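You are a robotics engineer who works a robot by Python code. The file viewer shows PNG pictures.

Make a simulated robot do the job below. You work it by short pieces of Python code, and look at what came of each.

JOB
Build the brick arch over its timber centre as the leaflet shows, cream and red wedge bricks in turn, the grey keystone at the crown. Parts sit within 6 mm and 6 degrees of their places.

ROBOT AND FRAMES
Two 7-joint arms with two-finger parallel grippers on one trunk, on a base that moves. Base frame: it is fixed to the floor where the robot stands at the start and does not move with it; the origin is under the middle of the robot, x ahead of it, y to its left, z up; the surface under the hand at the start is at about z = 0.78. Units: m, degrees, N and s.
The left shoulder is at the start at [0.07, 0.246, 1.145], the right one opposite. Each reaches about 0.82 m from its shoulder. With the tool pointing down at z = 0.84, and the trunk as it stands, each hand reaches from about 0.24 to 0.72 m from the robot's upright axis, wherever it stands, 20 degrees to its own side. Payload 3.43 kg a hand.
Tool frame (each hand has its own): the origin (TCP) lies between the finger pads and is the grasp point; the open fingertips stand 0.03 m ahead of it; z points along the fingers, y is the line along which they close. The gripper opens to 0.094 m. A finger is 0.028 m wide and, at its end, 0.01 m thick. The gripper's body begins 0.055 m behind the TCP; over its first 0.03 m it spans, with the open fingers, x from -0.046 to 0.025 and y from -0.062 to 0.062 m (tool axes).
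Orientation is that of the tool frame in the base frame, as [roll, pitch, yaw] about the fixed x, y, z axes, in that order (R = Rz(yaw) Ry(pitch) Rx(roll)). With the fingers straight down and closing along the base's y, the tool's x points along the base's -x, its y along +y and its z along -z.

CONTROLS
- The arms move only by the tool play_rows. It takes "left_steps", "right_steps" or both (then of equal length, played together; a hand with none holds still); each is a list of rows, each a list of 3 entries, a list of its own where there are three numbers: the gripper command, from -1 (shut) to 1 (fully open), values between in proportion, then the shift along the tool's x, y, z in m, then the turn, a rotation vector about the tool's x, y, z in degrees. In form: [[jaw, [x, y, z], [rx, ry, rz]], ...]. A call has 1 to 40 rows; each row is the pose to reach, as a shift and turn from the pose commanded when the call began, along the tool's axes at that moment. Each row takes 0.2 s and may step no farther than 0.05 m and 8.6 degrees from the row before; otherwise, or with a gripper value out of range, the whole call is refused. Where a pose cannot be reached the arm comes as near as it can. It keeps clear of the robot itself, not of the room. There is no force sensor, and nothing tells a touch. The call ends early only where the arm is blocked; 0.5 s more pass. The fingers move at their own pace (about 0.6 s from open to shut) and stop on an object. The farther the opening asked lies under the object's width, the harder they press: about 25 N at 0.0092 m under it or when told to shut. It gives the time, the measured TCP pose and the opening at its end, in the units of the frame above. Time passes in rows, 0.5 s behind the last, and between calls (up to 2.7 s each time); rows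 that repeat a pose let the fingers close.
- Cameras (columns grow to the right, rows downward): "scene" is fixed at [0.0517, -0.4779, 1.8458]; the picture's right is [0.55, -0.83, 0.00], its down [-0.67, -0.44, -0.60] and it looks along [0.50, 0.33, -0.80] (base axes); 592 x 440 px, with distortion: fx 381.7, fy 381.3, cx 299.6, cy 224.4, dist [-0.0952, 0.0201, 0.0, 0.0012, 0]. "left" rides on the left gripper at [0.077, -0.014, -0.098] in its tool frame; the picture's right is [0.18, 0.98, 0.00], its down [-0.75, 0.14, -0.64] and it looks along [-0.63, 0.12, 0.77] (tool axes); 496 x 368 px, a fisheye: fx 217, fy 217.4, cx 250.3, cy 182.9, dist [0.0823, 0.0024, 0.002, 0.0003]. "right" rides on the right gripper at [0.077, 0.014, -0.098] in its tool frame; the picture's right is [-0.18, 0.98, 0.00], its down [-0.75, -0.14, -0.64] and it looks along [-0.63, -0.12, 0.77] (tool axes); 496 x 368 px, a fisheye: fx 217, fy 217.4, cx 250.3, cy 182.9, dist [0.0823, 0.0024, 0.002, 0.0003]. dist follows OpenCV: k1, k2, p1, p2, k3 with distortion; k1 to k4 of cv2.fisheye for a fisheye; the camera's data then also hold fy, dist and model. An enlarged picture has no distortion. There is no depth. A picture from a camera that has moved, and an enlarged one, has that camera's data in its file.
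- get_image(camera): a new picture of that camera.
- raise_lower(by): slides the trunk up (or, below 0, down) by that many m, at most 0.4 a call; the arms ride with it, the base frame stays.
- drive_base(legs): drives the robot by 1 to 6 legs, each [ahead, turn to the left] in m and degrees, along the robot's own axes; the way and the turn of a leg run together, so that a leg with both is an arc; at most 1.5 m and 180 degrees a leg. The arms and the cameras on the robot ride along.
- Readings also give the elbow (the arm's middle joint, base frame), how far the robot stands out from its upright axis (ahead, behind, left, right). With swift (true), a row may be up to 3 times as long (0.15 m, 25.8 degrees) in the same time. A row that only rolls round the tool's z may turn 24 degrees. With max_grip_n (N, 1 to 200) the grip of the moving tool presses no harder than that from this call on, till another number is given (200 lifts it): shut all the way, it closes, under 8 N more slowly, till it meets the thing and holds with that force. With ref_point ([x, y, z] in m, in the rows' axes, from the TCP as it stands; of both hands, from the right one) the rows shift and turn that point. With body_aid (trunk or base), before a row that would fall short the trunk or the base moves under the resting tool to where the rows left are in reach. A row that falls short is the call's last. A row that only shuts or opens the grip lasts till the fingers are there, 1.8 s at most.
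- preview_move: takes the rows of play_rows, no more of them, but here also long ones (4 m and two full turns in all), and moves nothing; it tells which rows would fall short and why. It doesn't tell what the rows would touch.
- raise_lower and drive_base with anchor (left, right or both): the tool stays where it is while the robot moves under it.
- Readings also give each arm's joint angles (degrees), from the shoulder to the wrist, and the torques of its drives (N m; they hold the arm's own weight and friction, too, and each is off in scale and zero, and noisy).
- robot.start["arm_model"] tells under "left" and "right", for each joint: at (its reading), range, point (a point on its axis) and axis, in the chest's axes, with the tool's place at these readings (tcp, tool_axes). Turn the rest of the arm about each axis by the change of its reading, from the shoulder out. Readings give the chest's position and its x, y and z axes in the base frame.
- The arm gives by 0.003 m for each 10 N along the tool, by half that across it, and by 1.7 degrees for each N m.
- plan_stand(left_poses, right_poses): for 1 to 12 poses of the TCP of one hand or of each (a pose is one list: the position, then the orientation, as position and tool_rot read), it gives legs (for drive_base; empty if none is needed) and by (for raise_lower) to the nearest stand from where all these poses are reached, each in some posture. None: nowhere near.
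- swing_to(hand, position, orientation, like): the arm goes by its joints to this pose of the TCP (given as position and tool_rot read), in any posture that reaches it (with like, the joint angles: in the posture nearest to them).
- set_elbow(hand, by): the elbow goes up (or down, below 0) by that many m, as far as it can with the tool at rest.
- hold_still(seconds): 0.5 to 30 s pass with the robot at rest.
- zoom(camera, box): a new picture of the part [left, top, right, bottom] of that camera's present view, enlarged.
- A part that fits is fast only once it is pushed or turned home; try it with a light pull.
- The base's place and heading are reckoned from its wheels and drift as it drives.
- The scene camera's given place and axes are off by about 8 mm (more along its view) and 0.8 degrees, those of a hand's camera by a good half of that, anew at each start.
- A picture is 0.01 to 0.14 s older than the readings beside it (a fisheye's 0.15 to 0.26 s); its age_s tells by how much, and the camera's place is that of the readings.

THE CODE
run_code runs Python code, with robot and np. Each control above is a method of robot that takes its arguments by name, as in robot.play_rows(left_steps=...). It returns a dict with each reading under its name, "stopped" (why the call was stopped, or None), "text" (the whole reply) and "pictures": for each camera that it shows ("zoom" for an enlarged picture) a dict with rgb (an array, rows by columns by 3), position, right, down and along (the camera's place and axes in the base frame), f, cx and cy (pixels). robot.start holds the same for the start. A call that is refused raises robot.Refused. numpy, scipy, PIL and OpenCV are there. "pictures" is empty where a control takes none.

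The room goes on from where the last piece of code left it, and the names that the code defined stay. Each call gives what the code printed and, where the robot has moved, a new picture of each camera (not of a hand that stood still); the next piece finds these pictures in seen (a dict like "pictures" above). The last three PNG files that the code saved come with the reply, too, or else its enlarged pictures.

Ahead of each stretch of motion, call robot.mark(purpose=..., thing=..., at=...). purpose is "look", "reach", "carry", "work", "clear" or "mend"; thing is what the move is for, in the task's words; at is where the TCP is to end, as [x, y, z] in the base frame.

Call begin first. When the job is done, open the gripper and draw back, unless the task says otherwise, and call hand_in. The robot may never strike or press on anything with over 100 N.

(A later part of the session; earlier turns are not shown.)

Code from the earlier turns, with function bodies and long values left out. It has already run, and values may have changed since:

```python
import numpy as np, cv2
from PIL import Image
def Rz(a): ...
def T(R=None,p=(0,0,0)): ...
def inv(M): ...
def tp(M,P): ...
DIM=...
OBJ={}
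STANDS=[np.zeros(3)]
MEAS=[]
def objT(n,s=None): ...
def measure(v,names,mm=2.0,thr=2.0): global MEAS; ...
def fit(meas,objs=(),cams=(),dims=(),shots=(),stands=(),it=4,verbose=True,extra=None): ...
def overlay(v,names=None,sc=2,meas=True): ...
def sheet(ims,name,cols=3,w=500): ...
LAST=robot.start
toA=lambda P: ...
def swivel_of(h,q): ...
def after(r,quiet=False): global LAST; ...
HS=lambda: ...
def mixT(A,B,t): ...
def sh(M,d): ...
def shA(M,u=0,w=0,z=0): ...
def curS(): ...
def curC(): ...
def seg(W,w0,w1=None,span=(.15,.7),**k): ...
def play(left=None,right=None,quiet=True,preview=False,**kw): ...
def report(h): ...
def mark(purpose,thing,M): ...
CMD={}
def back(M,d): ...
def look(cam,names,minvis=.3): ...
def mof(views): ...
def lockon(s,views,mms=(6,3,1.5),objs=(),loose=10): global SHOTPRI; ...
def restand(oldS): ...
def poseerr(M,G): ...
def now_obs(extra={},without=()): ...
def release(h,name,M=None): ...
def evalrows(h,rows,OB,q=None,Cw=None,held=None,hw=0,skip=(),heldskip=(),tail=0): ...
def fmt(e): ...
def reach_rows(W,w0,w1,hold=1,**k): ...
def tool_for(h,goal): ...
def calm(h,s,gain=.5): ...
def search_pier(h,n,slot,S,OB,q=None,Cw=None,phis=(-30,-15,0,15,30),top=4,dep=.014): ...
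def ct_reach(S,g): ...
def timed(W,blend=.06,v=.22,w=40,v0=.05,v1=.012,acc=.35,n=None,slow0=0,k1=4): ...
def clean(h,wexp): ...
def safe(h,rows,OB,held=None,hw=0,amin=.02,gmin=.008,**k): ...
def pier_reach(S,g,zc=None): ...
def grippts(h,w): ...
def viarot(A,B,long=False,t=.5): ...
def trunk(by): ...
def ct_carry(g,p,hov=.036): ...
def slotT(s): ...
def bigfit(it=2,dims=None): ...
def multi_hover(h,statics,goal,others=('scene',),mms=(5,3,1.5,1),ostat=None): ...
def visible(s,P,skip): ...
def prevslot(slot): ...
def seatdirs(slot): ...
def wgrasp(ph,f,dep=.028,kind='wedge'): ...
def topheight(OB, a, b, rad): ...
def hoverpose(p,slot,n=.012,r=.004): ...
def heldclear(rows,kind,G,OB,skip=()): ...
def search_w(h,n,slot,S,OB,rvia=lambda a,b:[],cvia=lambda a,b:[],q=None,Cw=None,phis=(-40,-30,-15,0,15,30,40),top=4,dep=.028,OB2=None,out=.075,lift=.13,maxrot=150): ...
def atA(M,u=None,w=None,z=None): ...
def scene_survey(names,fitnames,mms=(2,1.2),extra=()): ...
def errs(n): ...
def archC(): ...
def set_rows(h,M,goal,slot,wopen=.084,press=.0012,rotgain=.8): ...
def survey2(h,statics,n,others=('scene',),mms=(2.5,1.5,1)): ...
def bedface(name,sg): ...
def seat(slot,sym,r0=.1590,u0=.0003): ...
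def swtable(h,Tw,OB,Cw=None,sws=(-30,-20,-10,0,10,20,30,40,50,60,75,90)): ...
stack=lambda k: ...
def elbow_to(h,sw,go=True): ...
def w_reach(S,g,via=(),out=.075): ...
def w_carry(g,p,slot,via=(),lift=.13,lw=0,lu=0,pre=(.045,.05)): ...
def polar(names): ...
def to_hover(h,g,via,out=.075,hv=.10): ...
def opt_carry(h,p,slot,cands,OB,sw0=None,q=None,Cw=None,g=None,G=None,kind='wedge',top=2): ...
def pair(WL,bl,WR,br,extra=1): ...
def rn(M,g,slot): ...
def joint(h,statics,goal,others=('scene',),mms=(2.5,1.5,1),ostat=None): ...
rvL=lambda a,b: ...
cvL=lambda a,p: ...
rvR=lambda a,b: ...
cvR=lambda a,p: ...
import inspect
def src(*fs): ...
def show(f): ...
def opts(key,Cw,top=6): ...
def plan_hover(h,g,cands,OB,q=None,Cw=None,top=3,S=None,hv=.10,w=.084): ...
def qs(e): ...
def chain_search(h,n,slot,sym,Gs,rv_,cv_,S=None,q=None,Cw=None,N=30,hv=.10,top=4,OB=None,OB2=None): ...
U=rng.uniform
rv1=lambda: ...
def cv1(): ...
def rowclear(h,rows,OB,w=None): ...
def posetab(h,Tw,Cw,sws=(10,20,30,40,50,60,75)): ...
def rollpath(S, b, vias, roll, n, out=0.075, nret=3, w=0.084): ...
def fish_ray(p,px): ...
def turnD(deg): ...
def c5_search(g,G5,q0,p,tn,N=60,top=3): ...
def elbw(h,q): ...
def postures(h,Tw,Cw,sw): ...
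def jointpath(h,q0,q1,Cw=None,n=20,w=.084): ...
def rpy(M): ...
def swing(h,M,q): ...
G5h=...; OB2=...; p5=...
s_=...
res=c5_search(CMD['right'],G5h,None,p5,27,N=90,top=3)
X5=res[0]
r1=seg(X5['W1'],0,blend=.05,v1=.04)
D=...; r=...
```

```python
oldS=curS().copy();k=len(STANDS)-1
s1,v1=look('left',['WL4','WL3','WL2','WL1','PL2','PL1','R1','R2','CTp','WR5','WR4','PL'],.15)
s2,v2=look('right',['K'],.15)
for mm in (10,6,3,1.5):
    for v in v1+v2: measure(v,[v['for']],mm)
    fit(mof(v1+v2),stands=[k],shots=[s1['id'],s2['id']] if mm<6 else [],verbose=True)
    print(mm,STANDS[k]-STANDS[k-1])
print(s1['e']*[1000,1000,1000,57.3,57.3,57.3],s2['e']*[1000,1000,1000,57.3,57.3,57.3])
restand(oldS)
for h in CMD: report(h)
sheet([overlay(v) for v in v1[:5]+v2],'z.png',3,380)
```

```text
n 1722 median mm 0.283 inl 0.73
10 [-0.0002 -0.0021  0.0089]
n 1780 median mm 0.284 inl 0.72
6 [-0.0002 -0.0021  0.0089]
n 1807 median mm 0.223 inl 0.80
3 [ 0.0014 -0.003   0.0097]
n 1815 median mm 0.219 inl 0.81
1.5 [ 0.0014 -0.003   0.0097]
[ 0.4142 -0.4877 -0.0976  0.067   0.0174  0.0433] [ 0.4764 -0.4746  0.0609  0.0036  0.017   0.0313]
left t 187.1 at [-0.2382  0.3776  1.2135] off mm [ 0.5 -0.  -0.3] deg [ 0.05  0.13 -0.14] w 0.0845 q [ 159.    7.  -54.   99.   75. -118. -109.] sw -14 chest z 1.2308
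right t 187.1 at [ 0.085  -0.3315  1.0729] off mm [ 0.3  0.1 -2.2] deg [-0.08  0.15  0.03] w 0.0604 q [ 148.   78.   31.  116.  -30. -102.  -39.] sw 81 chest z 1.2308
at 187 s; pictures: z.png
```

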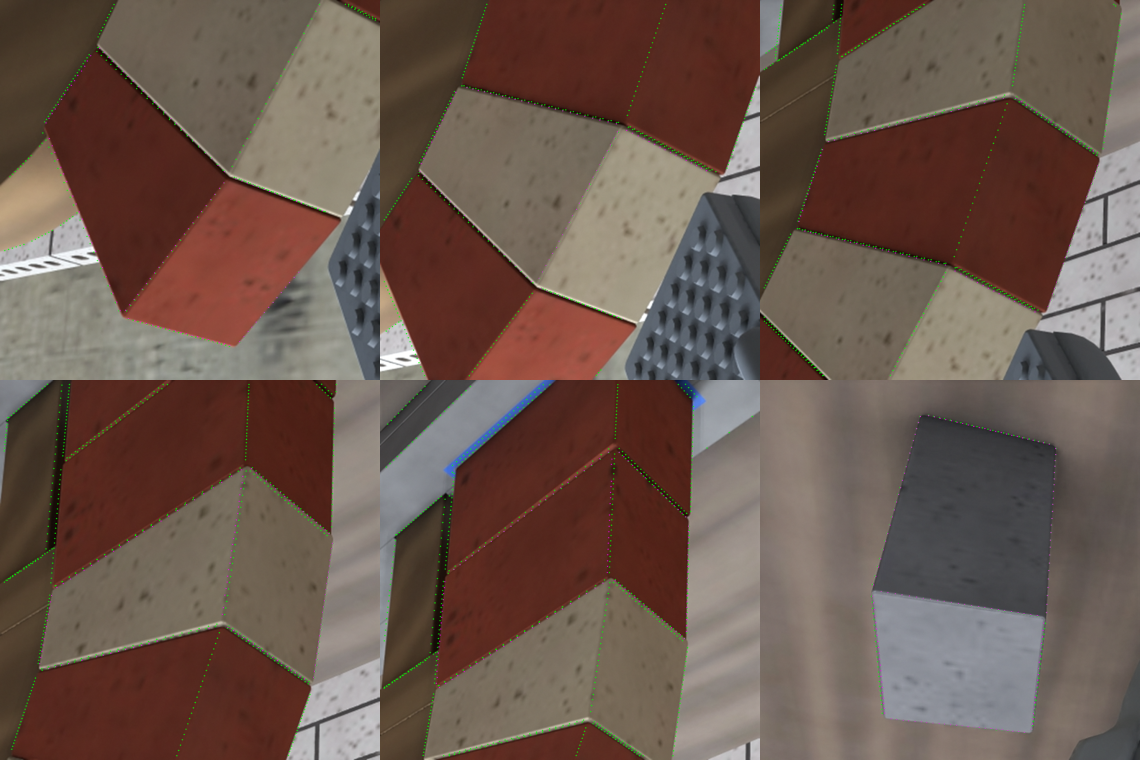

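```python
names=['WL4','WL3','WL2']
for mm in (1.5,1.0):
    for v in v1+v2: measure(v,[v['for']],mm)
    fit([m for m in MEAS if m['o'] in names]+mof([v for v in v1+v2 if v['for'] not in names]),objs=names,shots=[s1['id'],s2['id']],verbose=True)
polar(['WL1','WL2','WL3','WL4'])
OB2=now_obs();gL=seat('WL5',2);p5=tool_for('right',gL);rad,nr=seatdirs('WL5');m2=CMD['right']
best=[]
for it in range(40):
    c=(U(.3,.6),U(.03,.10),U(-.28,-.2),U(1.28,1.32),U(.85,.95),U(0,.02),U(-.05,.02),U(1.28,1.31))
    W=[m2,atA(mixT(m2,p5,c[0]),u=c[1],w=c[2],z=c[3]),atA(mixT(m2,p5,c[4]),u=c[5],w=c[6],z=c[7]),sh(p5,rad*.05+nr*.035),hoverpose(p5,'WL5')]
    r2=seg(W,0,blend=[0,.08,.06,.03,0],k1=1.5);e2=evalrows('right',r2,OB2,hw=.06);hc=[x[0] for x in heldclear(r2,'wedge',G5h,OB2)]
    if e2['err']<.001: best.append((e2['trav']+15*e2['dq']+8*e2['n']+20000*max(0,.035-min(hc[:-6]))+10*max(0,15-e2['mg']),c,r2,e2,hc))
best.sort(key=lambda x:x[0])
for x in best[:2]: print(np.round(x[1],2),fmt(x[3]),[int(1000*c) for c in x[4]])
r2=best[0][2];r2=r2+r2[-1:];r=play(right=r2,preview=True)
Image.fromarray(np.zeros((8,8,3),np.uint8)).save('z.png')
```

```text
n 3481 median mm 0.160 inl 0.88
n 3477 median mm 0.157 inl 0.88
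WL1: radial +0.46 toward-crown -0.06 u -0.36 mm | angle [-0.34  0.   -0.28] | gap to centre 1.34
WL2: radial -0.22 toward-crown -0.04 u +0.41 mm | angle [ 0.15 -0.08  0.2 ] | gap to centre 0.55
WL3: radial -0.02 toward-crown -0.09 u -0.61 mm | angle [-0.19 -0.16  0.19] | gap to centre 0.61
WL4: radial +0.09 toward-crown +0.14 u +0.06 mm | angle [-0.75 -0.19 -0.23] | gap to centre 0.60
WL5 seat vs nominal (array([ 0.3 , -0.43,  0.67]), array([-0.75,  0.  , -0.  ]))
[ 0.45  0.08 -0.21  1.29  0.89  0.01 -0.03  1.3 ] n19 err0.000 mg13 dq7 tr296 q4 75 arm 0.165 WR5 hand 0.014 WL4 q [139, -7, 50, 79, -6, -69, 5] [76, 79, 82, 83, 87, 87, 77, 61, 41, 38, 49, 67, 70, 59, 39, 26, 16, 9, 5]
[ 0.42  0.09 -0.22  1.3   0.92  0.01 -0.05  1.3 ] n20 err0.000 mg13 dq7 tr299 q4 76 arm 0.165 WR5 hand 0.014 WL4 q [139, -7, 50, 79, -6, -69, 5] [77, 81, 85, 89, 94, 97, 92, 76, 57, 40, 43, 49, 71, 66, 56, 36, 25, 15, 8, 5]
every row is in reach
at 187 s; pictures: scene, z.png
```

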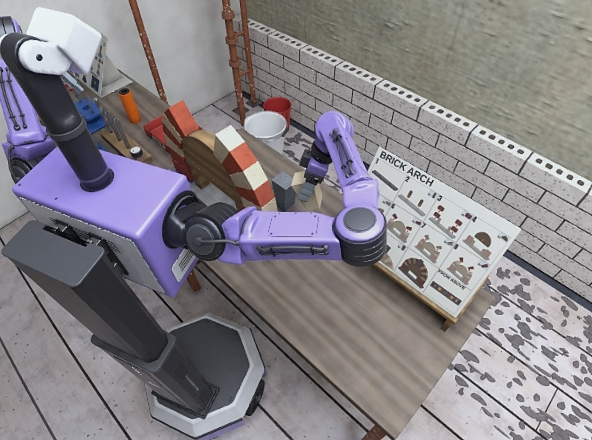

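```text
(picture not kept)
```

```python
mark('carry','cream wedge brick',p5)
r=play(right=r2)
STR=['WL4','WL3','WR5','CTp','PL','K','R1','R2'];STL=['WL4','WL3','WL2','WL1','R1','R2','CTp','WR5','PL2']
MR,sR=joint('right',STR,gL,others=('scene','left'),ostat=STL)
sheet([overlay(v) for v in sR['hv']],'z.png',2,420)
```

```text
right t 191.3 at [0.0012 0.0974 1.1585] off mm [ 0.9  0.  -0.1] deg [0.24 0.39 0.22] w 0.0604 q [139.  -7.  50.  79.  -6. -69.   4.] sw 27 chest z 1.2308
n 161 median mm 0.096 inl 1.00
right e [-0.8631  0.2382 -1.4022  0.0343  0.0478  0.0938]
n 1146 median mm 0.236 inl 0.78
left e [ 2.8012 -0.3532 -0.4486  0.0976 -0.1575  0.0949]
n 1558 median mm 0.183 inl 0.81
err (array([ 0.07, -6.62, 12.83]), array([0.46, 0.16, 0.18])) sd [0.16 0.1  0.12 0.1  0.12 0.14] vs inhand (array([0.4 , 1.34, 0.7 ]), array([ 0.19, -0.19,  0.01])) [('r', 72), ('r', 41), ('s', 22), ('l', 116)] e [-0.7  0.1 -1.9  0.   0.   0.1]
at 191 s; pictures: scene, right, z.png
```

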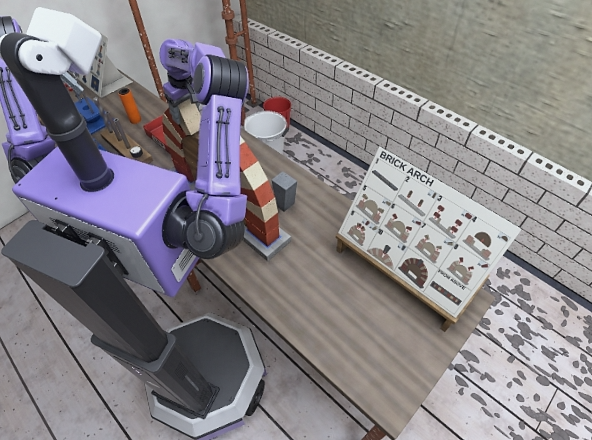

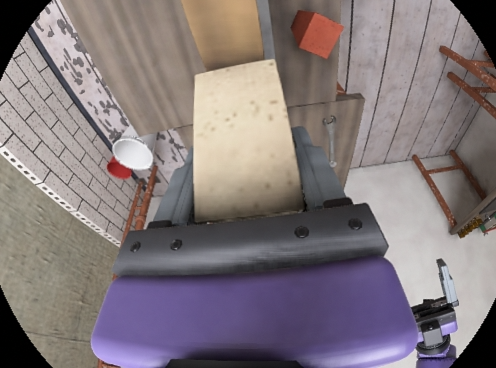

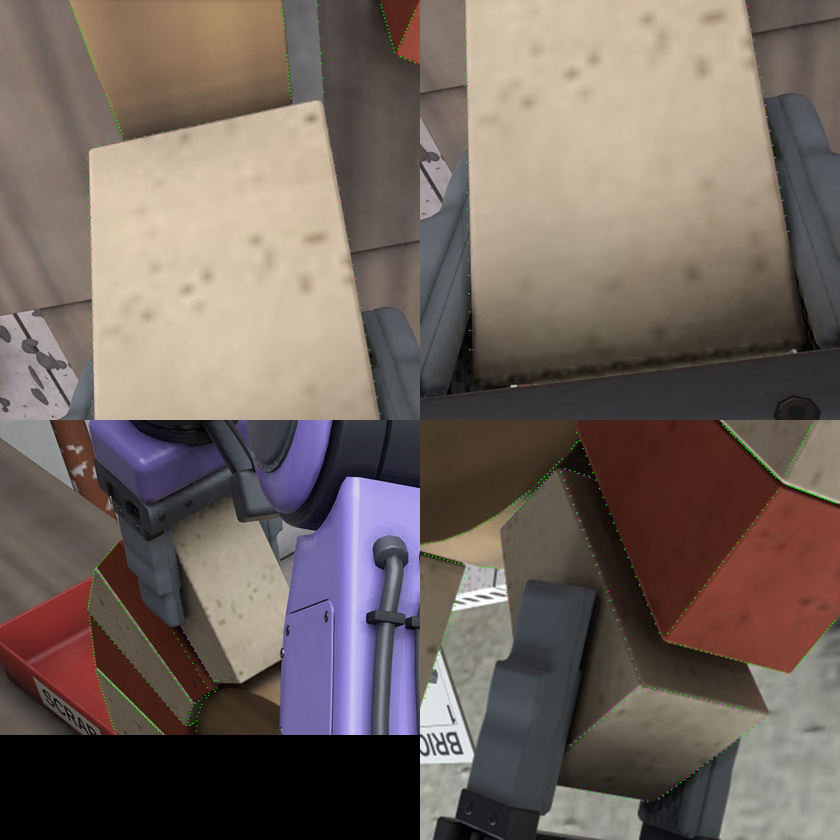

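```python
gL=seat('WL5',2,r0=.1593,u0=.0001)
rb=set_rows('right',MR,gL,'WL5',press=.0016,rotgain=.2)
r=play(right=rb)
release('right','WL5',gL)
sR=survey2('right',STR,'WL5',others=('scene','left'))
polar(['WL3','WL4','WL5'])
sheet([overlay(v) for v in sR['hv']],'z.png',2,420)
```

```text
WL5 seat vs nominal (array([ 0.1 , -0.25,  0.91]), array([-0.75,  0.  , -0.  ]))
right t 192.8 at [-0.0003  0.1051  1.1444] off mm [-0.3 -0.5 -0.7] deg [0.03 0.13 0.09] w 0.0841 q [138.  -9.  49.  78.  -6. -68.   4.] sw 26 chest z 1.2309
n 165 median mm 0.088 inl 1.00
right e [-0.1401 -0.1128 -1.1991  0.0378  0.1498  0.1153]
n 1060 median mm 0.196 inl 0.90
left e [ 0.8189 -0.1851 -0.4886 -0.0643 -0.0621  0.026 ]
n 1407 median mm 0.160 inl 0.93
WL5 err (array([-0.18, -0.33,  1.08]), array([-0.47, -0.3 ,  0.15])) vs aim [ 0.15 -0.28  0.11  0.33  0.28 -0.01] [('right', 67), ('left', 115)]
WL3: radial -0.02 toward-crown -0.09 u -0.61 mm | angle [-0.19 -0.16  0.19] | gap to centre 0.61
WL4: radial +0.09 toward-crown +0.14 u +0.06 mm | angle [-0.75 -0.19 -0.23] | gap to centre 0.60
WL5: radial +0.80 toward-crown +0.39 u -0.47 mm | angle [-0.47 -0.3   0.15] | gap to centre 1.19
at 193 s; pictures: scene, right, z.png
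```

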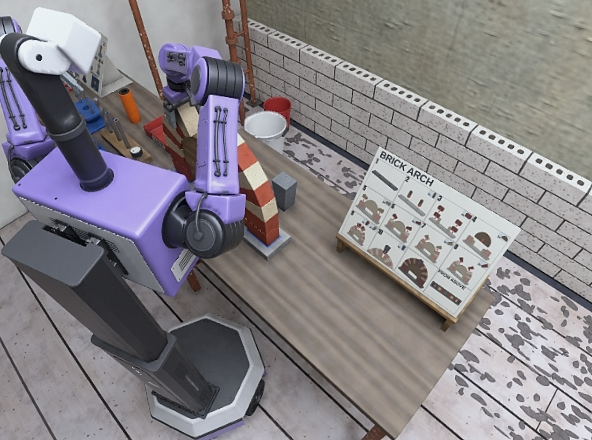

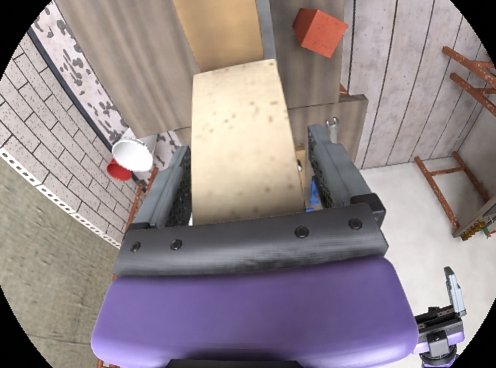

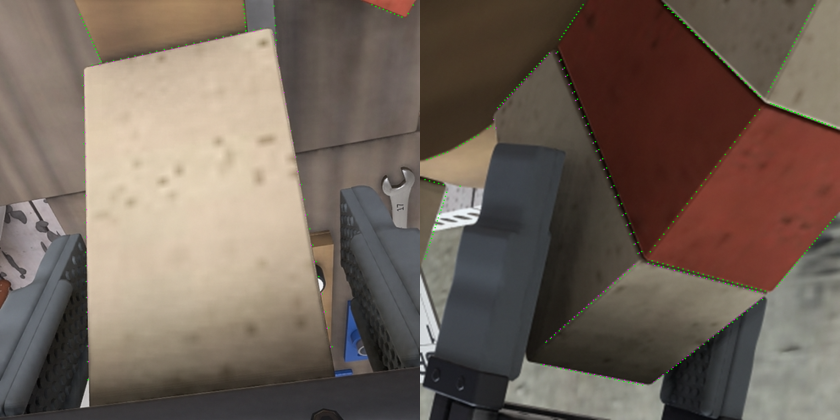

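```python
def sim_pick_place(h,n,slot,G,Wr,blr,q,OB,OB2,cv,hv=.10,sym=0):
    g=objT(n)@G;p=slotT(slot)@T(Rz(90*sym))@G
    rows=seg(Wr,.084,blend=blr,k1=2);e=evalrows(h,rows+seg([Wr[-1],g],.084),OB,q)
    vias,lift=cv;V=[atA(mixT(g,p,t_),u=u_,w=w_,z=z_) for t_,u_,w_,z_ in vias];rad,nr=seatdirs(slot)
    W2=[g,shA(g,z=lift)]+V+[sh(p,rad*.05+nr*.025),hoverpose(p,slot)];r2=seg(W2,0,blend=[0,.04]+[.07]*len(V)+[.03,0],k1=1.5)
    f=evalrows(h,r2,OB2,e['Q'][-1],hw=.06);hc=min(heldclear(r2[1:-5],'wedge',G,OB2),key=lambda x:x[0])
    return e,f,hc,p
def sw_(h,e): return np.degrees(swivel_of(h,e['Q'][-1]))
OB=now_obs();S=CMD['left']
for ph in (0,10,20):
    G=wgrasp(ph,1,.024);g=objT('R1')@G;b=back(g,.10)
    for via in ([],[(.5,-.17,.24,1.02)],[(.6,-.15,.16,1.12)]):
        V=[atA(mixT(S,b,t_),u=u_,w=w_,z=z_) for t_,u_,w_,z_ in via]
        e,f,hc,p=sim_pick_place('left','R1','WL6',G,[S]+V+[b],.08,None,OB,now_obs(without=('R1',)),([(.6,-.11,.07,1.22),(.95,-.03,.04,1.29)],.12))
        print(ph,via,'\n   sw %.0f'%sw_('left',e),fmt(e),'\n   sw %.0f'%sw_('left',f),fmt(f),'held %.3f %s'%hc)
Image.fromarray(np.zeros((8,8,3),np.uint8)).save('z.png')
```

```text
0 [] 
   sw -3 n19 err0.000 mg4 dq14 tr391 q4 103 arm 0.061 WL5 hand 0.012 R1 q [127, -16, 9, 122, 37, -6, -156] 
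   sw 31 n18 err0.000 mg4 dq40 tr507 q4 95 arm 0.062 WL5 hand 0.023 WL5 q [150, 16, 38, 99, 3, -74, -54] held 0.035 WL5
0 [(0.5, -0.17, 0.24, 1.02)] 
   sw -3 n20 err0.000 mg4 dq13 tr410 q4 102 arm 0.061 WL5 hand 0.012 R1 q [127, -16, 9, 122, 37, -6, -156] 
   sw 31 n18 err0.000 mg4 dq40 tr507 q4 95 arm 0.062 WL5 hand 0.023 WL5 q [150, 16, 38, 99, 3, -74, -54] held 0.035 WL5
0 [(0.6, -0.15, 0.16, 1.12)] 
   sw -3 n20 err0.016 mg4 dq13 tr381 q4 103 arm 9.000 None hand 9.000 None q [127, -16, 9, 122, 37, -6, -156] 
   sw 31 n18 err0.000 mg4 dq40 tr507 q4 95 arm 0.062 WL5 hand 0.023 WL5 q [150, 16, 38, 99, 3, -74, -54] held 0.035 WL5
10 [] 
   sw -7 n19 err0.000 mg4 dq11 tr333 q4 102 arm 0.046 WL5 hand 0.012 R1 q [125, -15, 4, 117, 54, -22, -168] 
   sw 32 n18 err0.000 mg4 dq33 tr484 q4 96 arm 0.048 WL4 hand 0.024 WL5 q [149, 18, 35, 100, 12, -72, -64] held 0.036 WL5
10 [(0.5, -0.17, 0.24, 1.02)] 
   sw -7 n20 err0.000 mg4 dq11 tr350 q4 102 arm 0.046 WL5 hand 0.012 R1 q [125, -15, 4, 117, 54, -22, -168] 
   sw 32 n18 err0.000 mg4 dq33 tr484 q4 96 arm 0.048 WL4 hand 0.024 WL5 q [149, 18, 35, 100, 12, -72, -64] held 0.036 WL5
10 [(0.6, -0.15, 0.16, 1.12)] 
   sw -7 n20 err0.000 mg4 dq11 tr347 q4 102 arm 0.046 WL5 hand 0.012 R1 q [125, -15, 4, 117, 54, -22, -168] 
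   sw 32 n18 err0.000 mg4 dq33 tr484 q4 96 arm 0.048 WL4 hand 0.024 WL5 q [149, 18, 35, 100, 12, -72, -64] held 0.036 WL5
20 [] 
   sw -12 n19 err0.000 mg4 dq9 tr296 q4 102 arm 0.026 WL4 hand 0.004 WL3 q [122, -16, -2, 112, 62, -39, -168] 
   sw 31 n18 err0.000 mg4 dq26 tr449 q4 96 arm 0.033 WL4 hand 0.017 WL5 q [149, 19, 30, 99, 24, -72, -74] held 0.037 WL5
20 [(0.5, -0.17, 0.24, 1.02)] 
   sw -12 n20 err0.000 mg4 dq8 tr303 q4 102 arm 0.026 WL4 hand 0.004 WL3 q [122, -16, -2, 112, 62, -39, -168] 
   sw 31 n18 err0.000 mg4 dq26 tr449 q4 96 arm 0.033 WL4 hand 0.017 WL5 q [149, 19, 30, 99, 24, -72, -74] held 0.037 WL5
20 [(0.6, -0.15, 0.16, 1.12)] 
   sw -12 n20 err0.000 mg4 dq9 tr313 q4 102 arm 0.026 WL4 hand 0.004 WL3 q [122, -16, -2, 112, 62, -39, -168] 
   sw 31 n18 err0.000 mg4 dq26 tr449 q4 96 arm 0.033 WL4 hand 0.017 WL5 q [149, 19, 30, 99, 24, -72, -74] held 0.037 WL5
at 193 s; pictures: z.png
```

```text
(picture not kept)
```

```python
def left_chain(ph1,sw0,ph2,q=None,verbose=True):
    G=wgrasp(ph1,1,.024);g=objT('R1')@G;b=back(g,.10);q=postures('left',b,curC(),sw0) if q is None else q
    OBa=now_obs(without=('R1',))
    e,f,hc,p=sim_pick_place('left','R1','WL6',G,[sh(b,[0,0,.001]),b],.08,q,OB,OBa,([(.6,-.11,.07,1.22),(.95,-.03,.04,1.29)],.12))
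    print('ph',ph1,'sw0',sw0,'\n   sw %.0f'%sw_('left',e),fmt(e),'\n   sw %.0f'%sw_('left',f),fmt(f),'held %.3f %s'%hc)
    OBb=now_obs(extra={'WL6':('wedge',slotT('WL6'))},without=('R1',));OBc=now_obs(extra={'WL6':('wedge',slotT('WL6'))},without=('R1','R2'))
    for p2 in ph2:
        G2=wgrasp(p2,1,.024);g2=objT('R2')@G2;b2=back(g2,.10);a=sh(back(p,.07),[0,0,.01])
        W=[p,a,atA(mixT(a,b2,.5),u=-.14,w=-.02,z=1.23),atA(mixT(a,b2,.9),u=-.135,w=-.07,z=1.05),b2]
        e2,f2,hc2,_=sim_pick_place('left','R2','WR6',G2,W,[0,.02,.06,.05,0],f['Q'][-1],OBb,OBc,([(.6,-.115,-.05,1.22),(.95,-.03,-.03,1.30)],.12))
        print('   R2 ph',p2,'\n      sw %.0f'%sw_('left',e2),fmt(e2),'\n      sw %.0f'%sw_('left',f2),fmt(f2),'held %.3f %s'%hc2)
for sw0 in (30,45,60):
    for ph1 in (0,): left_chain(ph1,sw0,(5,15))
Image.fromarray(np.zeros((8,8,3),np.uint8)).save('z.png')
```

```text
ph 0 sw0 30 
   sw 19 n7 err0.000 mg13 dq6 tr96 q4 122 arm 0.063 WL4 hand 0.012 R1 q [123, 4, 17, 122, -77, -19, -48] 
   sw 31 n18 err0.000 mg4 dq10 tr389 q4 95 arm 0.065 WL5 hand 0.023 WL5 q [150, 16, 38, 99, 2, -74, -54] held 0.035 WL5
   R2 ph 5 
      sw 24 n22 err0.000 mg4 dq15 tr380 q4 96 arm 0.046 WR5 hand 0.012 WL6 q [121, -19, 36, 113, -56, -22, -31] 
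      sw 26 n18 err0.000 mg6 dq10 tr354 q4 88 arm 0.047 WR5 hand 0.022 WR5 q [147, -1, 53, 93, -9, -87, -25] held 0.032 WL6
   R2 ph 15 
      sw 25 n22 err0.000 mg4 dq9 tr343 q4 96 arm 0.038 WL6 hand 0.012 WL6 q [119, -14, 32, 112, -28, -15, -67] 
      sw 18 n18 err0.000 mg4 dq10 tr351 q4 90 arm 0.043 CTp hand 0.019 WR5 q [153, -2, 45, 95, 3, -76, -40] held 0.033 WL6
ph 0 sw0 45 
   sw 42 n7 err0.000 mg13 dq6 tr76 q4 122 arm 0.069 WL4 hand 0.012 R1 q [115, 23, 28, 122, -85, -40, -42] 
   sw 40 n18 err0.000 mg10 dq10 tr357 q4 95 arm 0.070 WL4 hand 0.023 WL5 q [145, 21, 45, 99, -5, -77, -47] held 0.035 WL5
   R2 ph 5 
      sw 24 n22 err0.000 mg4 dq9 tr362 q4 96 arm 0.046 WR5 hand 0.012 WL6 q [121, -19, 36, 113, -56, -22, -31] 
      sw 26 n18 err0.000 mg6 dq10 tr354 q4 88 arm 0.047 WR5 hand 0.022 WR5 q [147, -1, 53, 93, -9, -87, -25] held 0.032 WL6
   R2 ph 15 
      sw 29 n22 err0.000 mg9 dq9 tr343 q4 96 arm 0.037 WL6 hand 0.012 WL6 q [117, -11, 34, 112, -40, -18, -57] 
      sw 25 n18 err0.000 mg9 dq10 tr352 q4 90 arm 0.043 CTp hand 0.019 WR5 q [149, 2, 49, 95, -3, -79, -35] held 0.033 WL6
ph 0 sw0 60 
   sw 59 n7 err0.000 mg13 dq5 tr66 q4 122 arm 0.074 WL4 hand 0.012 R1 q [105, 36, 39, 122, -88, -56, -40] 
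   sw 51 n18 err0.000 mg12 dq10 tr330 q4 95 arm 0.074 WL4 hand 0.023 WL5 q [137, 27, 55, 99, -14, -83, -37] held 0.035 WL5
   R2 ph 5 
      sw 31 n22 err0.000 mg9 dq9 tr348 q4 96 arm 0.046 WR5 hand 0.012 WL6 q [117, -14, 38, 113, -64, -27, -24] 
      sw 30 n18 err0.000 mg11 dq10 tr353 q4 88 arm 0.047 WR5 hand 0.022 WR5 q [145, 0, 56, 93, -12, -89, -21] held 0.032 WL6
   R2 ph 15 
      sw 42 n22 err0.000 mg15 dq9 tr347 q4 96 arm 0.035 WL6 hand 0.012 WL6 q [110, -2, 39, 112, -61, -27, -37] 
      sw 37 n18 err0.000 mg17 dq10 tr347 q4 90 arm 0.042 WL6 hand 0.019 WR5 q [142, 7, 57, 95, -12, -84, -26] held 0.033 WL6
at 193 s; pictures: z.png
```

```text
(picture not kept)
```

```python
G1=wgrasp(0,1,.024);g1=objT('R1')@G1;b1=back(g1,.10);pre1=shA(back(g1,.19),u=-.045,w=.06)
for sw in (60,70):
    q1=postures('left',pre1,curC(),sw);jr,ca=jointpath('left',np.radians(LAST['left_joint angles']),q1);print(sw,np.degrees(q1).round(),rowclear('left',jr,OB),min(ca));print('  ',[toA(x[0][:3,3]).round(2).tolist() for x in jr[::3]])
    rows=seg([pre1,shA(back(g1,.11),u=-.003),back(g1,.06),g1],.084,blend=[0,.04,.01,0],v1=.008,k1=1.);e=evalrows('left',rows,OB,q1);print('  sw %.0f'%sw_('left',e),fmt(e),rowclear('left',rows,OB))
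S=CMD['right'];print(DIM)
for ph in (0,-8,-16):
    GK=wgrasp(ph,0,.026,'key') if OBJ['K']['kind']=='key' else wgrasp(ph,0,.026,OBJ['K']['kind']);gk=objT('K')@GK;bk=back(gk,.10);a=sh(back(S,.07),[0,0,.01])
    for via in ([(.4,.13,.0,1.22)],[(.4,.15,.04,1.18),(.8,.17,-.08,1.05)],[(.5,.15,-.08,1.25)]):
        V=[atA(mixT(a,bk,t_),u=u_,w=w_,z=z_) for t_,u_,w_,z_ in via];rows=seg([S,a]+V+[bk],.084,blend=[0,.02]+[.07]*len(V)+[0],k1=2)
        e=evalrows('right',rows+seg([bk,gk],.084),OB);print(ph,via,'sw %.0f'%sw_('right',e),fmt(e),min(rowclear('right',rows[3:],OB)))
Image.fromarray(np.zeros((8,8,3),np.uint8)).save('z.png')
```

```text
60 [155.  57.  23. 140. -52. -76. -59.] [250, 234, 211, 201, 198, 197, 190, 180, 169, 157, 149, 143, 130, 118, 111, 107, 104, 96, 90, 84] 228
   [[-0.24, 0.38, 1.21], [-0.26, 0.33, 1.14], [-0.28, 0.28, 1.09], [-0.29, 0.24, 1.06], [-0.28, 0.22, 1.03], [-0.25, 0.2, 1.02], [-0.19, 0.17, 1.03]]
  sw 48 n12 err0.000 mg5 dq8 tr167 q4 122 arm 0.070 WL4 hand 0.012 R1 q [111, 29, 32, 122, -87, -47, -41] [78, 66, 53, 43, 28, 14, 13, 11, 11, 11, 11, 11]
70 [145.  66.  34. 140. -54. -87. -53.] [250, 233, 205, 197, 194, 192, 181, 169, 157, 150, 137, 121, 107, 98, 94, 93, 94, 96, 89, 84] 142
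   [[-0.24, 0.38, 1.21], [-0.26, 0.32, 1.13], [-0.28, 0.26, 1.08], [-0.29, 0.23, 1.05], [-0.29, 0.2, 1.03], [-0.25, 0.18, 1.02], [-0.19, 0.17, 1.03]]
  sw 58 n12 err0.000 mg5 dq7 tr158 q4 122 arm 0.073 WL4 hand 0.012 R1 q [106, 36, 38, 122, -88, -56, -40] [78, 66, 53, 43, 28, 14, 13, 11, 11, 11, 11, 11]
{'wi': 0.0382, 'wo': 0.0623, 'Lw': np.float64(0.09947530308871162), 'D': np.float64(0.055751031277026165), 'kwi': 0.0382, 'kwo': 0.0696, 'kL': np.float64(0.12941538101203537), 'kD': np.float64(0.055777883642146246), 'Lp': np.float64(0.09980263049946056), 'Hp': np.float64(0.06432859535083313), 'a': np.float64(0.0397974792847347), 'h': np.float64(0.11974711319199716), 'cR': np.float64(0.1582424424071551), 'cs': np.float64(0.030479553501699157), 'cH': np.float64(0.15800805571789608), 'ct': np.float64(0.04350175788961512), 'PL': np.float64(0.5700241902791746), 'PW': np.float64(0.10989624534069109), 'PH': np.float64(0.02985899043815449), 'hx': np.float64(0.12588431275713322), 'ha': np.float64(0.0414384125958214), 'hb': np.float64(0.04151368178240317), 'bx': np.float64(0.21022691186432124), 'ba': np.float64(0.104189061183881), 'bb': np.float64(0.060354632607632186), 'ZT': np.float64(0.7786267860269257), 'hd': 0.02, 'gx': np.float64(0.013682507668384252), 'gy': np.float64(0.0007343440423922732), 'gz': np.float64(0.030026644012398705), 'gy1': np.float64(0.004123661903615788), 'gx1': np.float64(0.013918756448506233), 'rb': 0.0008, 'rt': 0.001, 'rc': 0.0, 'rp': 0.0}
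0 [(0.4, 0.13, 0.0, 1.22)] sw 31 n22 err0.000 mg15 dq6 tr255 q4 72 arm 0.066 WR4 hand 0.011 WL5 q [113, 16, 25, 88, -38, -46, -18] 18
0 [(0.4, 0.15, 0.04, 1.18), (0.8, 0.17, -0.08, 1.05)] sw 30 n22 err0.000 mg15 dq6 tr271 q4 63 arm 0.065 WR4 hand -0.000 WL5 q [114, 15, 24, 88, -37, -45, -19] 0
0 [(0.5, 0.15, -0.08, 1.25)] sw 33 n23 err0.000 mg15 dq6 tr262 q4 76 arm 0.067 WR4 hand 0.011 WL5 q [113, 17, 27, 88, -41, -47, -16] 32
-8 [(0.4, 0.13, 0.0, 1.22)] sw 35 n22 err0.000 mg15 dq6 tr273 q4 74 arm 0.074 WR3 hand 0.011 WL5 q [114, 22, 26, 92, -41, -39, -23] 19
-8 [(0.4, 0.15, 0.04, 1.18), (0.8, 0.17, -0.08, 1.05)] sw 34 n22 err0.000 mg15 dq6 tr287 q4 65 arm 0.074 WR4 hand 0.000 WL5 q [114, 21, 25, 92, -39, -38, -25] 0
-8 [(0.5, 0.15, -0.08, 1.25)] sw 37 n23 err0.000 mg15 dq6 tr282 q4 76 arm 0.074 WR3 hand 0.011 WL5 q [113, 24, 28, 92, -43, -40, -22] 32
-16 [(0.4, 0.13, 0.0, 1.22)] sw 40 n22 err0.000 mg15 dq6 tr298 q4 75 arm 0.078 WR3 hand 0.011 WL5 q [112, 29, 28, 94, -42, -33, -31] 20
-16 [(0.4, 0.15, 0.04, 1.18), (0.8, 0.17, -0.08, 1.05)] sw 39 n22 err0.000 mg15 dq7 tr308 q4 68 arm 0.077 WR3 hand 0.000 WL5 q [113, 28, 27, 94, -40, -32, -32] 0
-16 [(0.5, 0.15, -0.08, 1.25)] sw 42 n24 err0.000 mg15 dq6 tr309 q4 76 arm 0.078 WR3 hand 0.011 WL5 q [112, 30, 30, 94, -44, -34, -29] 28
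at 193 s; pictures: z.png
```

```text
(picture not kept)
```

```python
pre1=shA(back(g1,.125),u=-.012,w=.02)
q1=postures('left',pre1,curC(),70);jr,ca=jointpath('left',np.radians(LAST['left_joint angles']),q1);print(np.degrees(q1).round(),rowclear('left',jr,OB),min(ca));print('  ',[toA(x[0][:3,3]).round(2).tolist() for x in jr[::3]])
rows=seg([pre1,back(g1,.085),g1],.084,blend=[0,.02,0],v1=.008,k1=1.);e=evalrows('left',rows,OB,q1);print('  sw %.0f'%sw_('left',e),fmt(e),rowclear('left',rows,OB))
GK=wgrasp(0,0,.026,OBJ['K']['kind']);gk=objT('K')@GK;bk=back(gk,.10);a=sh(back(S,.075),[0,0,.012])
rk=seg([S,a,atA(mixT(a,bk,.5),u=.15,w=-.06,z=1.25),atA(mixT(a,bk,.9),u=.165,w=-.14,z=1.08),bk],.084,blend=[0,.02,.07,.05,0],k1=2);rk=rk+rk[-1:]
e=evalrows('right',rk,OB);print(fmt(e),rowclear('right',rk,OB))
r=play(right=rk,preview=True)
Image.fromarray(np.zeros((8,8,3),np.uint8)).save('z.png')
```

```text
[118.  55.  49. 134. -68. -79. -44.] [250, 227, 198, 192, 187, 172, 156, 143, 130, 105, 85, 70, 61, 56, 54, 55, 43, 35, 50, 51] 87
   [[-0.24, 0.38, 1.21], [-0.25, 0.32, 1.12], [-0.28, 0.26, 1.06], [-0.29, 0.23, 1.01], [-0.28, 0.2, 0.98], [-0.23, 0.17, 0.96], [-0.17, 0.13, 0.97]]
  sw 67 n10 err0.000 mg11 dq4 tr76 q4 122 arm 0.076 WL3 hand 0.012 R1 q [98, 42, 47, 122, -89, -65, -40] [47, 38, 21, 14, 12, 11, 11, 11, 11, 11]
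n18 err0.000 mg15 dq6 tr224 q4 75 arm 0.086 WR5 hand 0.011 WL5 q [126, 21, 29, 95, -34, -58, -14] [11, 11, 18, 31, 58, 83, 69, 68, 71, 73, 76, 76, 74, 71, 56, 49, 46, 46]
every row is in reach
at 193 s; pictures: scene, z.png
```

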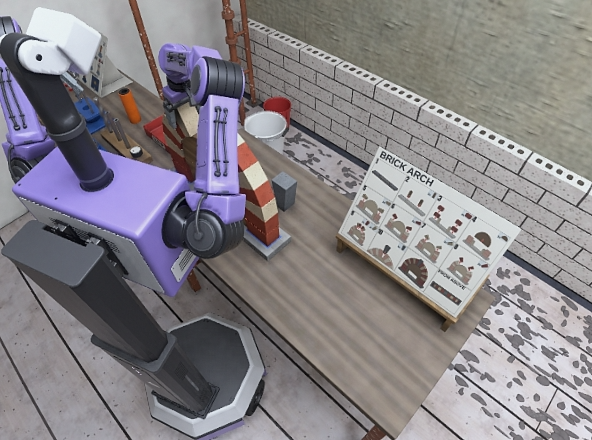

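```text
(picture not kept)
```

```python
for (u_,w_,z_),sw in (((-.18,.25,1.04),80),((-.17,.22,1.02),78),((-.19,.27,1.06),85)):
    pre1=atA(mixT(CMD['left'],g1,.85),u=u_,w=w_,z=z_)
    q1=postures('left',pre1,curC(),sw);jr,ca=jointpath('left',np.radians(LAST['left_joint angles']),q1);print(np.degrees(q1).round(),rowclear('left',jr,OB),min(ca));print('  ',[toA(x[0][:3,3]).round(2).tolist() for x in jr[::3]])
    rows=seg([pre1,back(g1,.115),g1],.084,blend=[0,.035,0],v1=.008,k1=1.);e=evalrows('left',rows,OB,q1);print('  sw %.0f'%sw_('left',e),fmt(e),rowclear('left',rows,OB))
Image.fromarray(np.zeros((8,8,3),np.uint8)).save('z.png')
```

```text
[171.  80.   6. 131. -51. -95. -63.] [250, 237, 231, 229, 220, 222, 217, 211, 207, 204, 195, 185, 176, 167, 159, 149, 136, 124, 110, 93] 379
   [[-0.24, 0.38, 1.21], [-0.27, 0.34, 1.15], [-0.3, 0.3, 1.1], [-0.31, 0.27, 1.07], [-0.3, 0.26, 1.04], [-0.26, 0.25, 1.02], [-0.2, 0.25, 1.03]]
  sw 51 n13 err0.000 mg8 dq11 tr234 q4 122 arm 0.071 WL4 hand 0.012 R1 q [110, 30, 33, 122, -87, -49, -41] [87, 77, 63, 50, 42, 34, 17, 14, 11, 11, 11, 11, 11]
[147.  78.  26. 132. -56. -89. -59.] [250, 232, 212, 205, 204, 203, 197, 187, 176, 166, 159, 151, 137, 126, 119, 114, 106, 100, 92, 81] 238
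   [[-0.24, 0.38, 1.21], [-0.26, 0.33, 1.13], [-0.29, 0.28, 1.08], [-0.3, 0.25, 1.04], [-0.29, 0.23, 1.01], [-0.25, 0.22, 1.0], [-0.19, 0.22, 1.01]]
  sw 55 n13 err0.000 mg10 dq10 tr183 q4 122 arm 0.073 WL4 hand 0.012 R1 q [107, 34, 37, 122, -88, -53, -40] [76, 67, 55, 45, 40, 25, 14, 12, 11, 11, 11, 11, 11]
[  20.   96.  161.  129.  -47. -103.  -63.] [250, 176, 141, 122, 96, 74, 55, 50, 45, 40, 38, 38, 41, 47, 63, 87, 92, 103, 107, 107] 71
   [[-0.24, 0.38, 1.21], [-0.22, 0.23, 1.05], [-0.25, 0.11, 1.01], [-0.26, 0.04, 1.01], [-0.24, 0.05, 1.01], [-0.21, 0.13, 1.01], [-0.2, 0.24, 1.04]]
  sw 121 n14 err0.000 mg4 dq9 tr222 q4 122 arm 0.090 WL5 hand 0.012 R1 q [26, 47, 123, 122, -95, -114, -42] [99, 87, 73, 60, 48, 41, 31, 15, 13, 11, 11, 11, 11, 11]
at 193 s; pictures: z.png
```

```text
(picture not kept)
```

```python
pre1=atA(mixT(CMD['left'],g1,.88),u=-.165,w=.205,z=1.015);q1=postures('left',pre1,curC(),75)
jr,ca=jointpath('left',np.radians(LAST['left_joint angles']),q1);cl_=rowclear('left',jr,OB);print(np.degrees(q1).round(),cl_)
mark('reach','grey keystone',gk)
r=play(right=rk)
if r['stopped'] is None and min(cl_)>=65:
    # the left camera still looks at the arch from the side: survey the two fifth wedges
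    s1,v1=look('left',['WL5','WL4','WL3','WL2','WL1','R1','R2','CTp','WR5','WR4'],.15);lockon(s1,v1,mms=(3,1.5),loose=2)
    ss,vs=look('scene',['WL5','WR5'],.12);names=['WL5','WR5']
    for mm in (1.5,1.0):
        for v in v1+vs: measure(v,[v['for']],mm)
        fit([m for m in MEAS if m['o'] in names]+mof([v for v in v1 if v['for'] not in names]),objs=names,shots=[s1['id']],verbose=True)
    polar(['WL4','WL5','WR4','WR5'])
    sheet([overlay(v) for v in v1 if v['for'] in names]+[overlay(v) for v in vs],'z.png',2,450)
    mark('reach','red wedge brick',g1)
    swing('left',pre1,q1)
```

```text
[142.  73.  30. 133. -57. -86. -58.] [250, 231, 209, 202, 201, 200, 191, 179, 167, 158, 152, 137, 123, 113, 105, 100, 96, 91, 84, 76]
right t 196.9 at [ 0.1554 -0.1578  0.9813] off mm [-1.2 -0.5 -0.7] deg [ 0.1   0.4  -0.06] w 0.0841 q [126.  21.  29.  95. -33. -58. -15.] sw 36 chest z 1.2317
n 1198 median mm 0.244 inl 0.77
left e [ 2.5068  0.2584  0.6938  0.019  -0.1022 -0.0513]
n 2308 median mm 0.194 inl 0.82
n 2295 median mm 0.194 inl 0.84
WL4: radial +0.09 toward-crown +0.14 u +0.06 mm | angle [-0.75 -0.19 -0.23] | gap to centre 0.60
WL5: radial +0.69 toward-crown +0.48 u -0.34 mm | angle [-0.62 -0.38  0.18] | gap to centre 1.08
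WR4: radial +0.53 toward-crown -0.13 u -0.32 mm | angle [-0.09 -0.18  0.04] | gap to centre 0.59
WR5: radial +0.42 toward-crown -0.27 u -0.04 mm | angle [-0.23 -0.06 -0.25] | gap to centre 0.49
None clock: 200.1
left_position: [0.5416, 0.4792, 1.0159]
left_tool_rot: [177.7, 4.3, 57.5]
left_width: 0
left t 200.1 at [-0.1642  0.2051  1.0159] off mm [0.8 0.1 0.9] deg [-0.06 -0.29  0.14] w 0.0845 q [145.  72.  27. 133. -57. -84. -59.] sw 73 chest z 1.2314
at 200 s; pictures: scene, right, left, z.png
```

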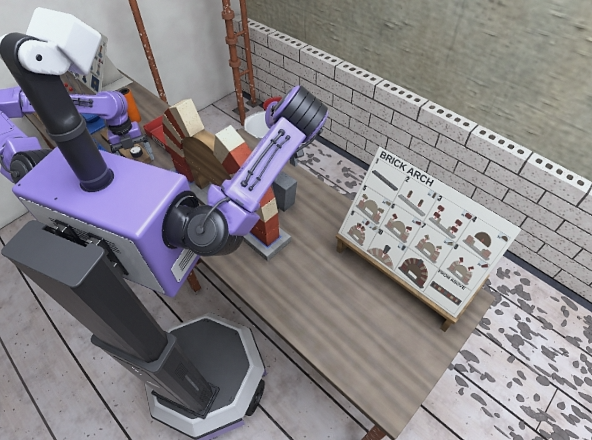

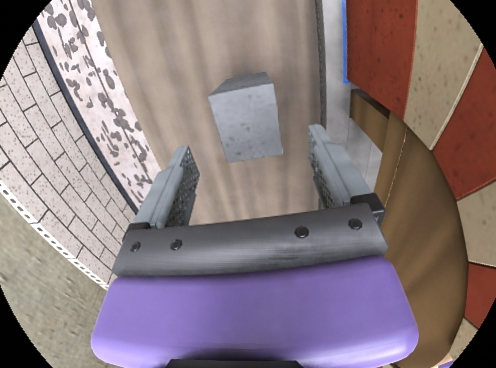

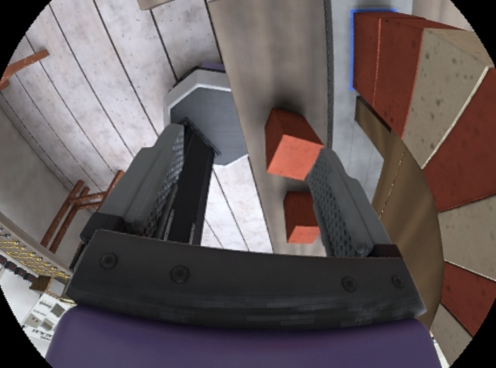

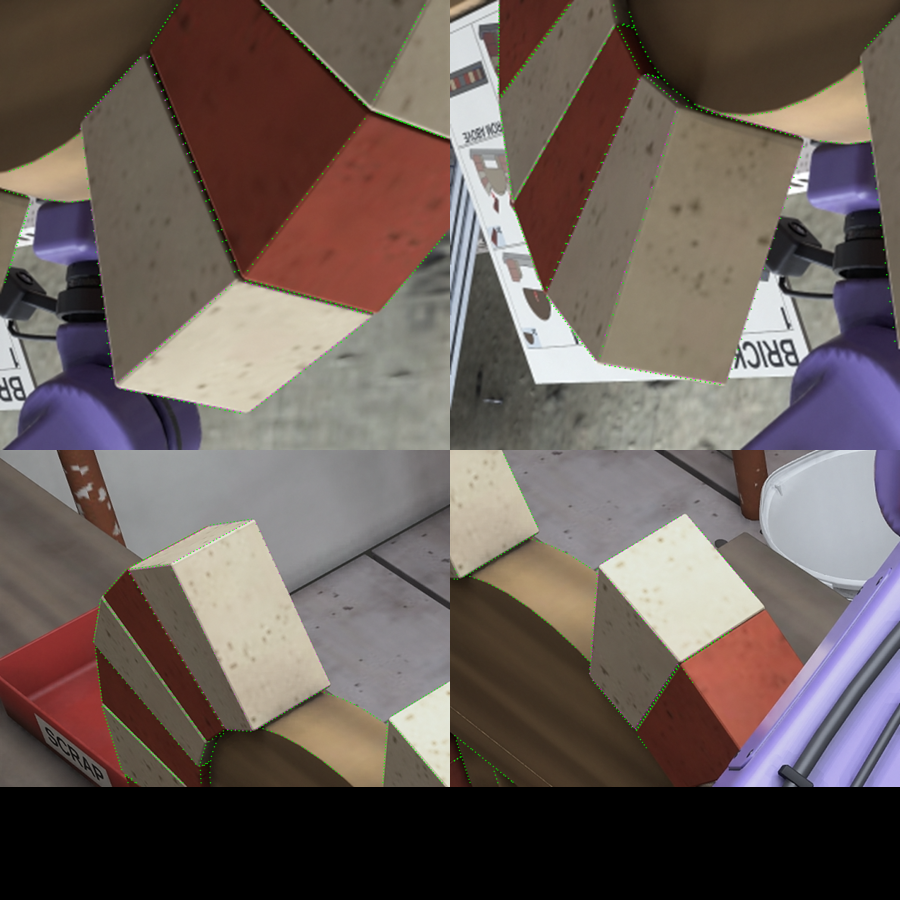

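```python
s1,v1=look('left',['R1','R2','WL5','WL4','WL3','WL2','WL1','PL2','PL1','CTp','PL'],.15);lockon(s1,v1,mms=(3,1.5),loose=2)
s2,v2=look('right',['K','WR5','WR4','WR3','WR2','WR1','PR2','PR1','CTp','WL5','PL'],.15);lockon(s2,v2,mms=(3,1.5),loose=2)
names=['R1','R2','K','WL3','WL4','WL5','WR3','WR4','WR5'];old={n:objT(n).copy() for n in names}
for mm in (1.5,1.0):
    for v in v1+v2: measure(v,[v['for']],mm)
    fit([m for m in MEAS if m['o'] in names]+mof([v for v in v1+v2 if v['for'] not in names]),objs=names,shots=[s1['id'],s2['id']],verbose=True)
for n in names[:3]: print(n,poseerr(objT(n),old[n]))
polar(['WL3','WL4','WL5','WR3','WR4','WR5'])
print([v['for'] for v in v1],[v['for'] for v in v2])
za=robot.zoom(camera='left',box=[376,170,496,368])['pictures']['zoom']['rgb'];zb=robot.zoom(camera='right',box=[376,170,496,368])['pictures']['zoom']['rgb']
a=np.concatenate([za,zb],1);im=Image.fromarray((255*(a/255.)**.7).astype(np.uint8));im.resize((im.width*2,im.height*2),Image.BICUBIC).save('z.png')
```

```text
n 490 median mm 0.351 inl 0.63
left e [-0.8068 -0.7536  2.8338  0.2073 -0.3189 -0.1003]
n 427 median mm 0.157 inl 0.81
right e [-0.4993 -0.44    1.2256 -0.0644  0.0345  0.005 ]
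n 14973 median mm 0.145 inl 0.92
n 14948 median mm 0.144 inl 0.92
R1 (array([-0.02,  0.  ,  0.  ]), array([ 0.  ,  0.  , -0.02]))
R2 (array([-0.01, -0.05,  0.  ]), array([0.  , 0.  , 0.09]))
K (array([ 0.02, -0.03,  0.  ]), array([0.  , 0.  , 0.12]))
WL3: radial +0.01 toward-crown -0.00 u -0.58 mm | angle [-0.18 -0.19  0.26] | gap to centre 0.65
WL4: radial +0.19 toward-crown +0.04 u +0.11 mm | angle [-0.68 -0.37 -0.21] | gap to centre 0.70
WL5: radial +0.69 toward-crown +0.48 u -0.34 mm | angle [-0.62 -0.38  0.17] | gap to centre 1.08
WR3: radial +0.25 toward-crown +0.13 u +0.11 mm | angle [-0.24 -0.28 -0.08] | gap to centre 0.33
WR4: radial +0.66 toward-crown -0.12 u -0.36 mm | angle [-0.05 -0.07 -0.05] | gap to centre 0.72
WR5: radial +0.42 toward-crown -0.27 u -0.04 mm | angle [-0.23 -0.06 -0.25] | gap to centre 0.49
['R1', 'R2', 'WL4', 'WL3', 'WL2', 'WL1', 'PL2', 'PL1', 'PL', 'PL'] ['K', 'WR3', 'WR2', 'WR1', 'PR2', 'PR1']
at 200 s; pictures: z.png
```

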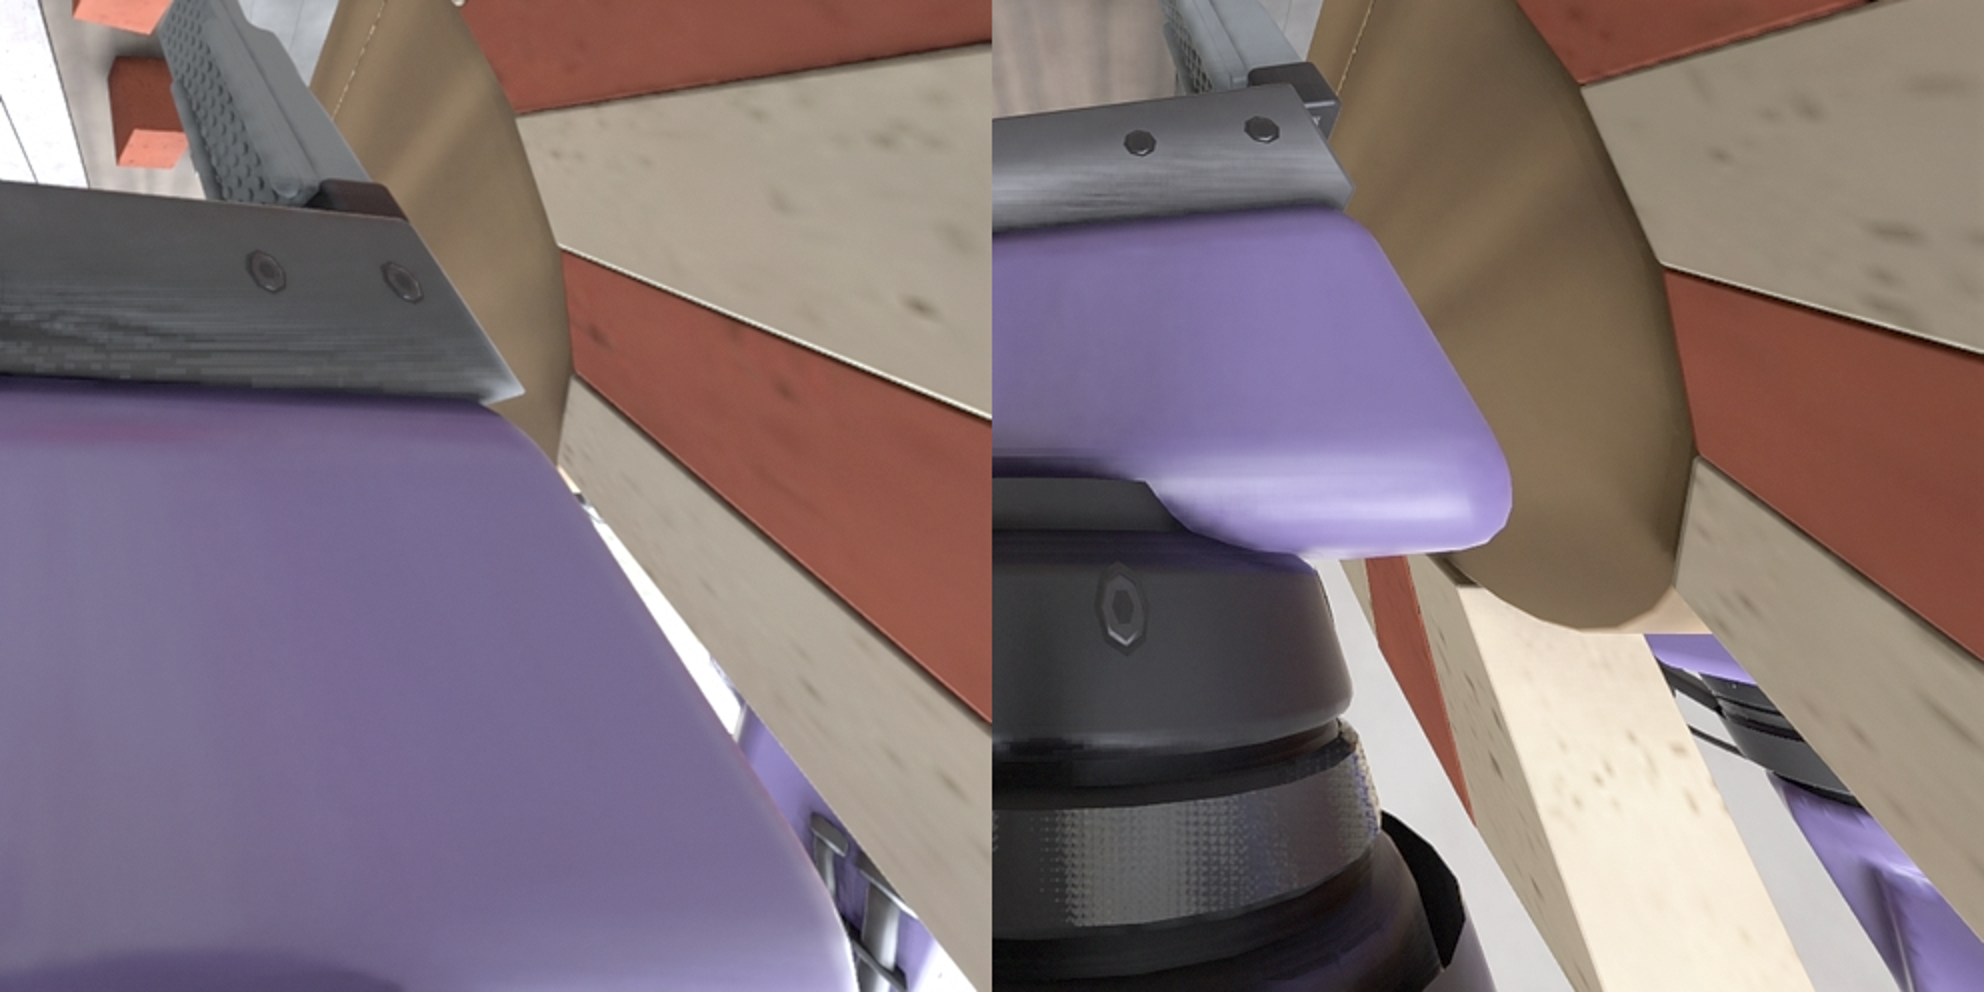

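```python
OB=now_obs();g1=objT('R1')@G1
a1=reach_rows([CMD['left'],back(g1,.12),g1],.084,.084,blend=[0,.035,0],v1=.008,k1=1.)
e=evalrows('left',a1[:-1],OB);cl_=rowclear('left',a1[:-1],OB);print('sw %.0f'%sw_('left',e),fmt(e),cl_)
print([(tp(inv(g1),m[:3,3])*1000).round().tolist() for m,w in a1])
r=play(left=a1,preview=True)
Image.fromarray(np.zeros((8,8,3),np.uint8)).save('z.png')
```

```text
sw 55 n13 err0.000 mg10 dq10 tr165 q4 122 arm 0.073 WL4 hand 0.012 R1 q [107, 34, 36, 122, -87, -53, -41] [70, 60, 49, 41, 32, 16, 14, 11, 11, 11, 11, 11, 11]
[[61.0, -69.0, -155.0], [42.0, -48.0, -144.0], [19.0, -21.0, -130.0], [3.0, -4.0, -109.0], [0.0, 0.0, -83.0], [0.0, 0.0, -62.0], [0.0, 0.0, -44.0], [0.0, 0.0, -29.0], [0.0, 0.0, -17.0], [0.0, 0.0, -8.0], [0.0, 0.0, -2.0], [0.0, 0.0, 0.0], [0.0, 0.0, 0.0], [0.0, 0.0, 0.0]]
every row is in reach
at 200 s; pictures: scene, z.png
```

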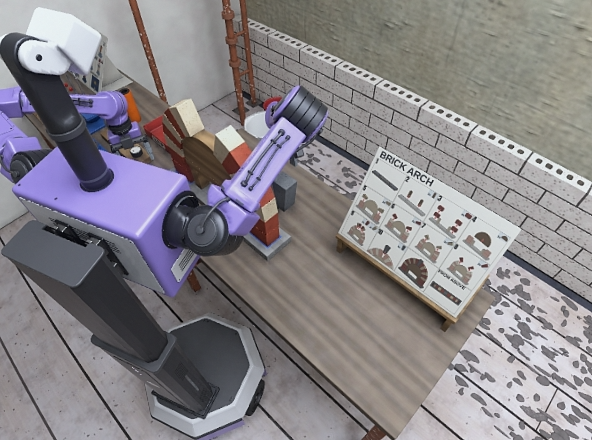

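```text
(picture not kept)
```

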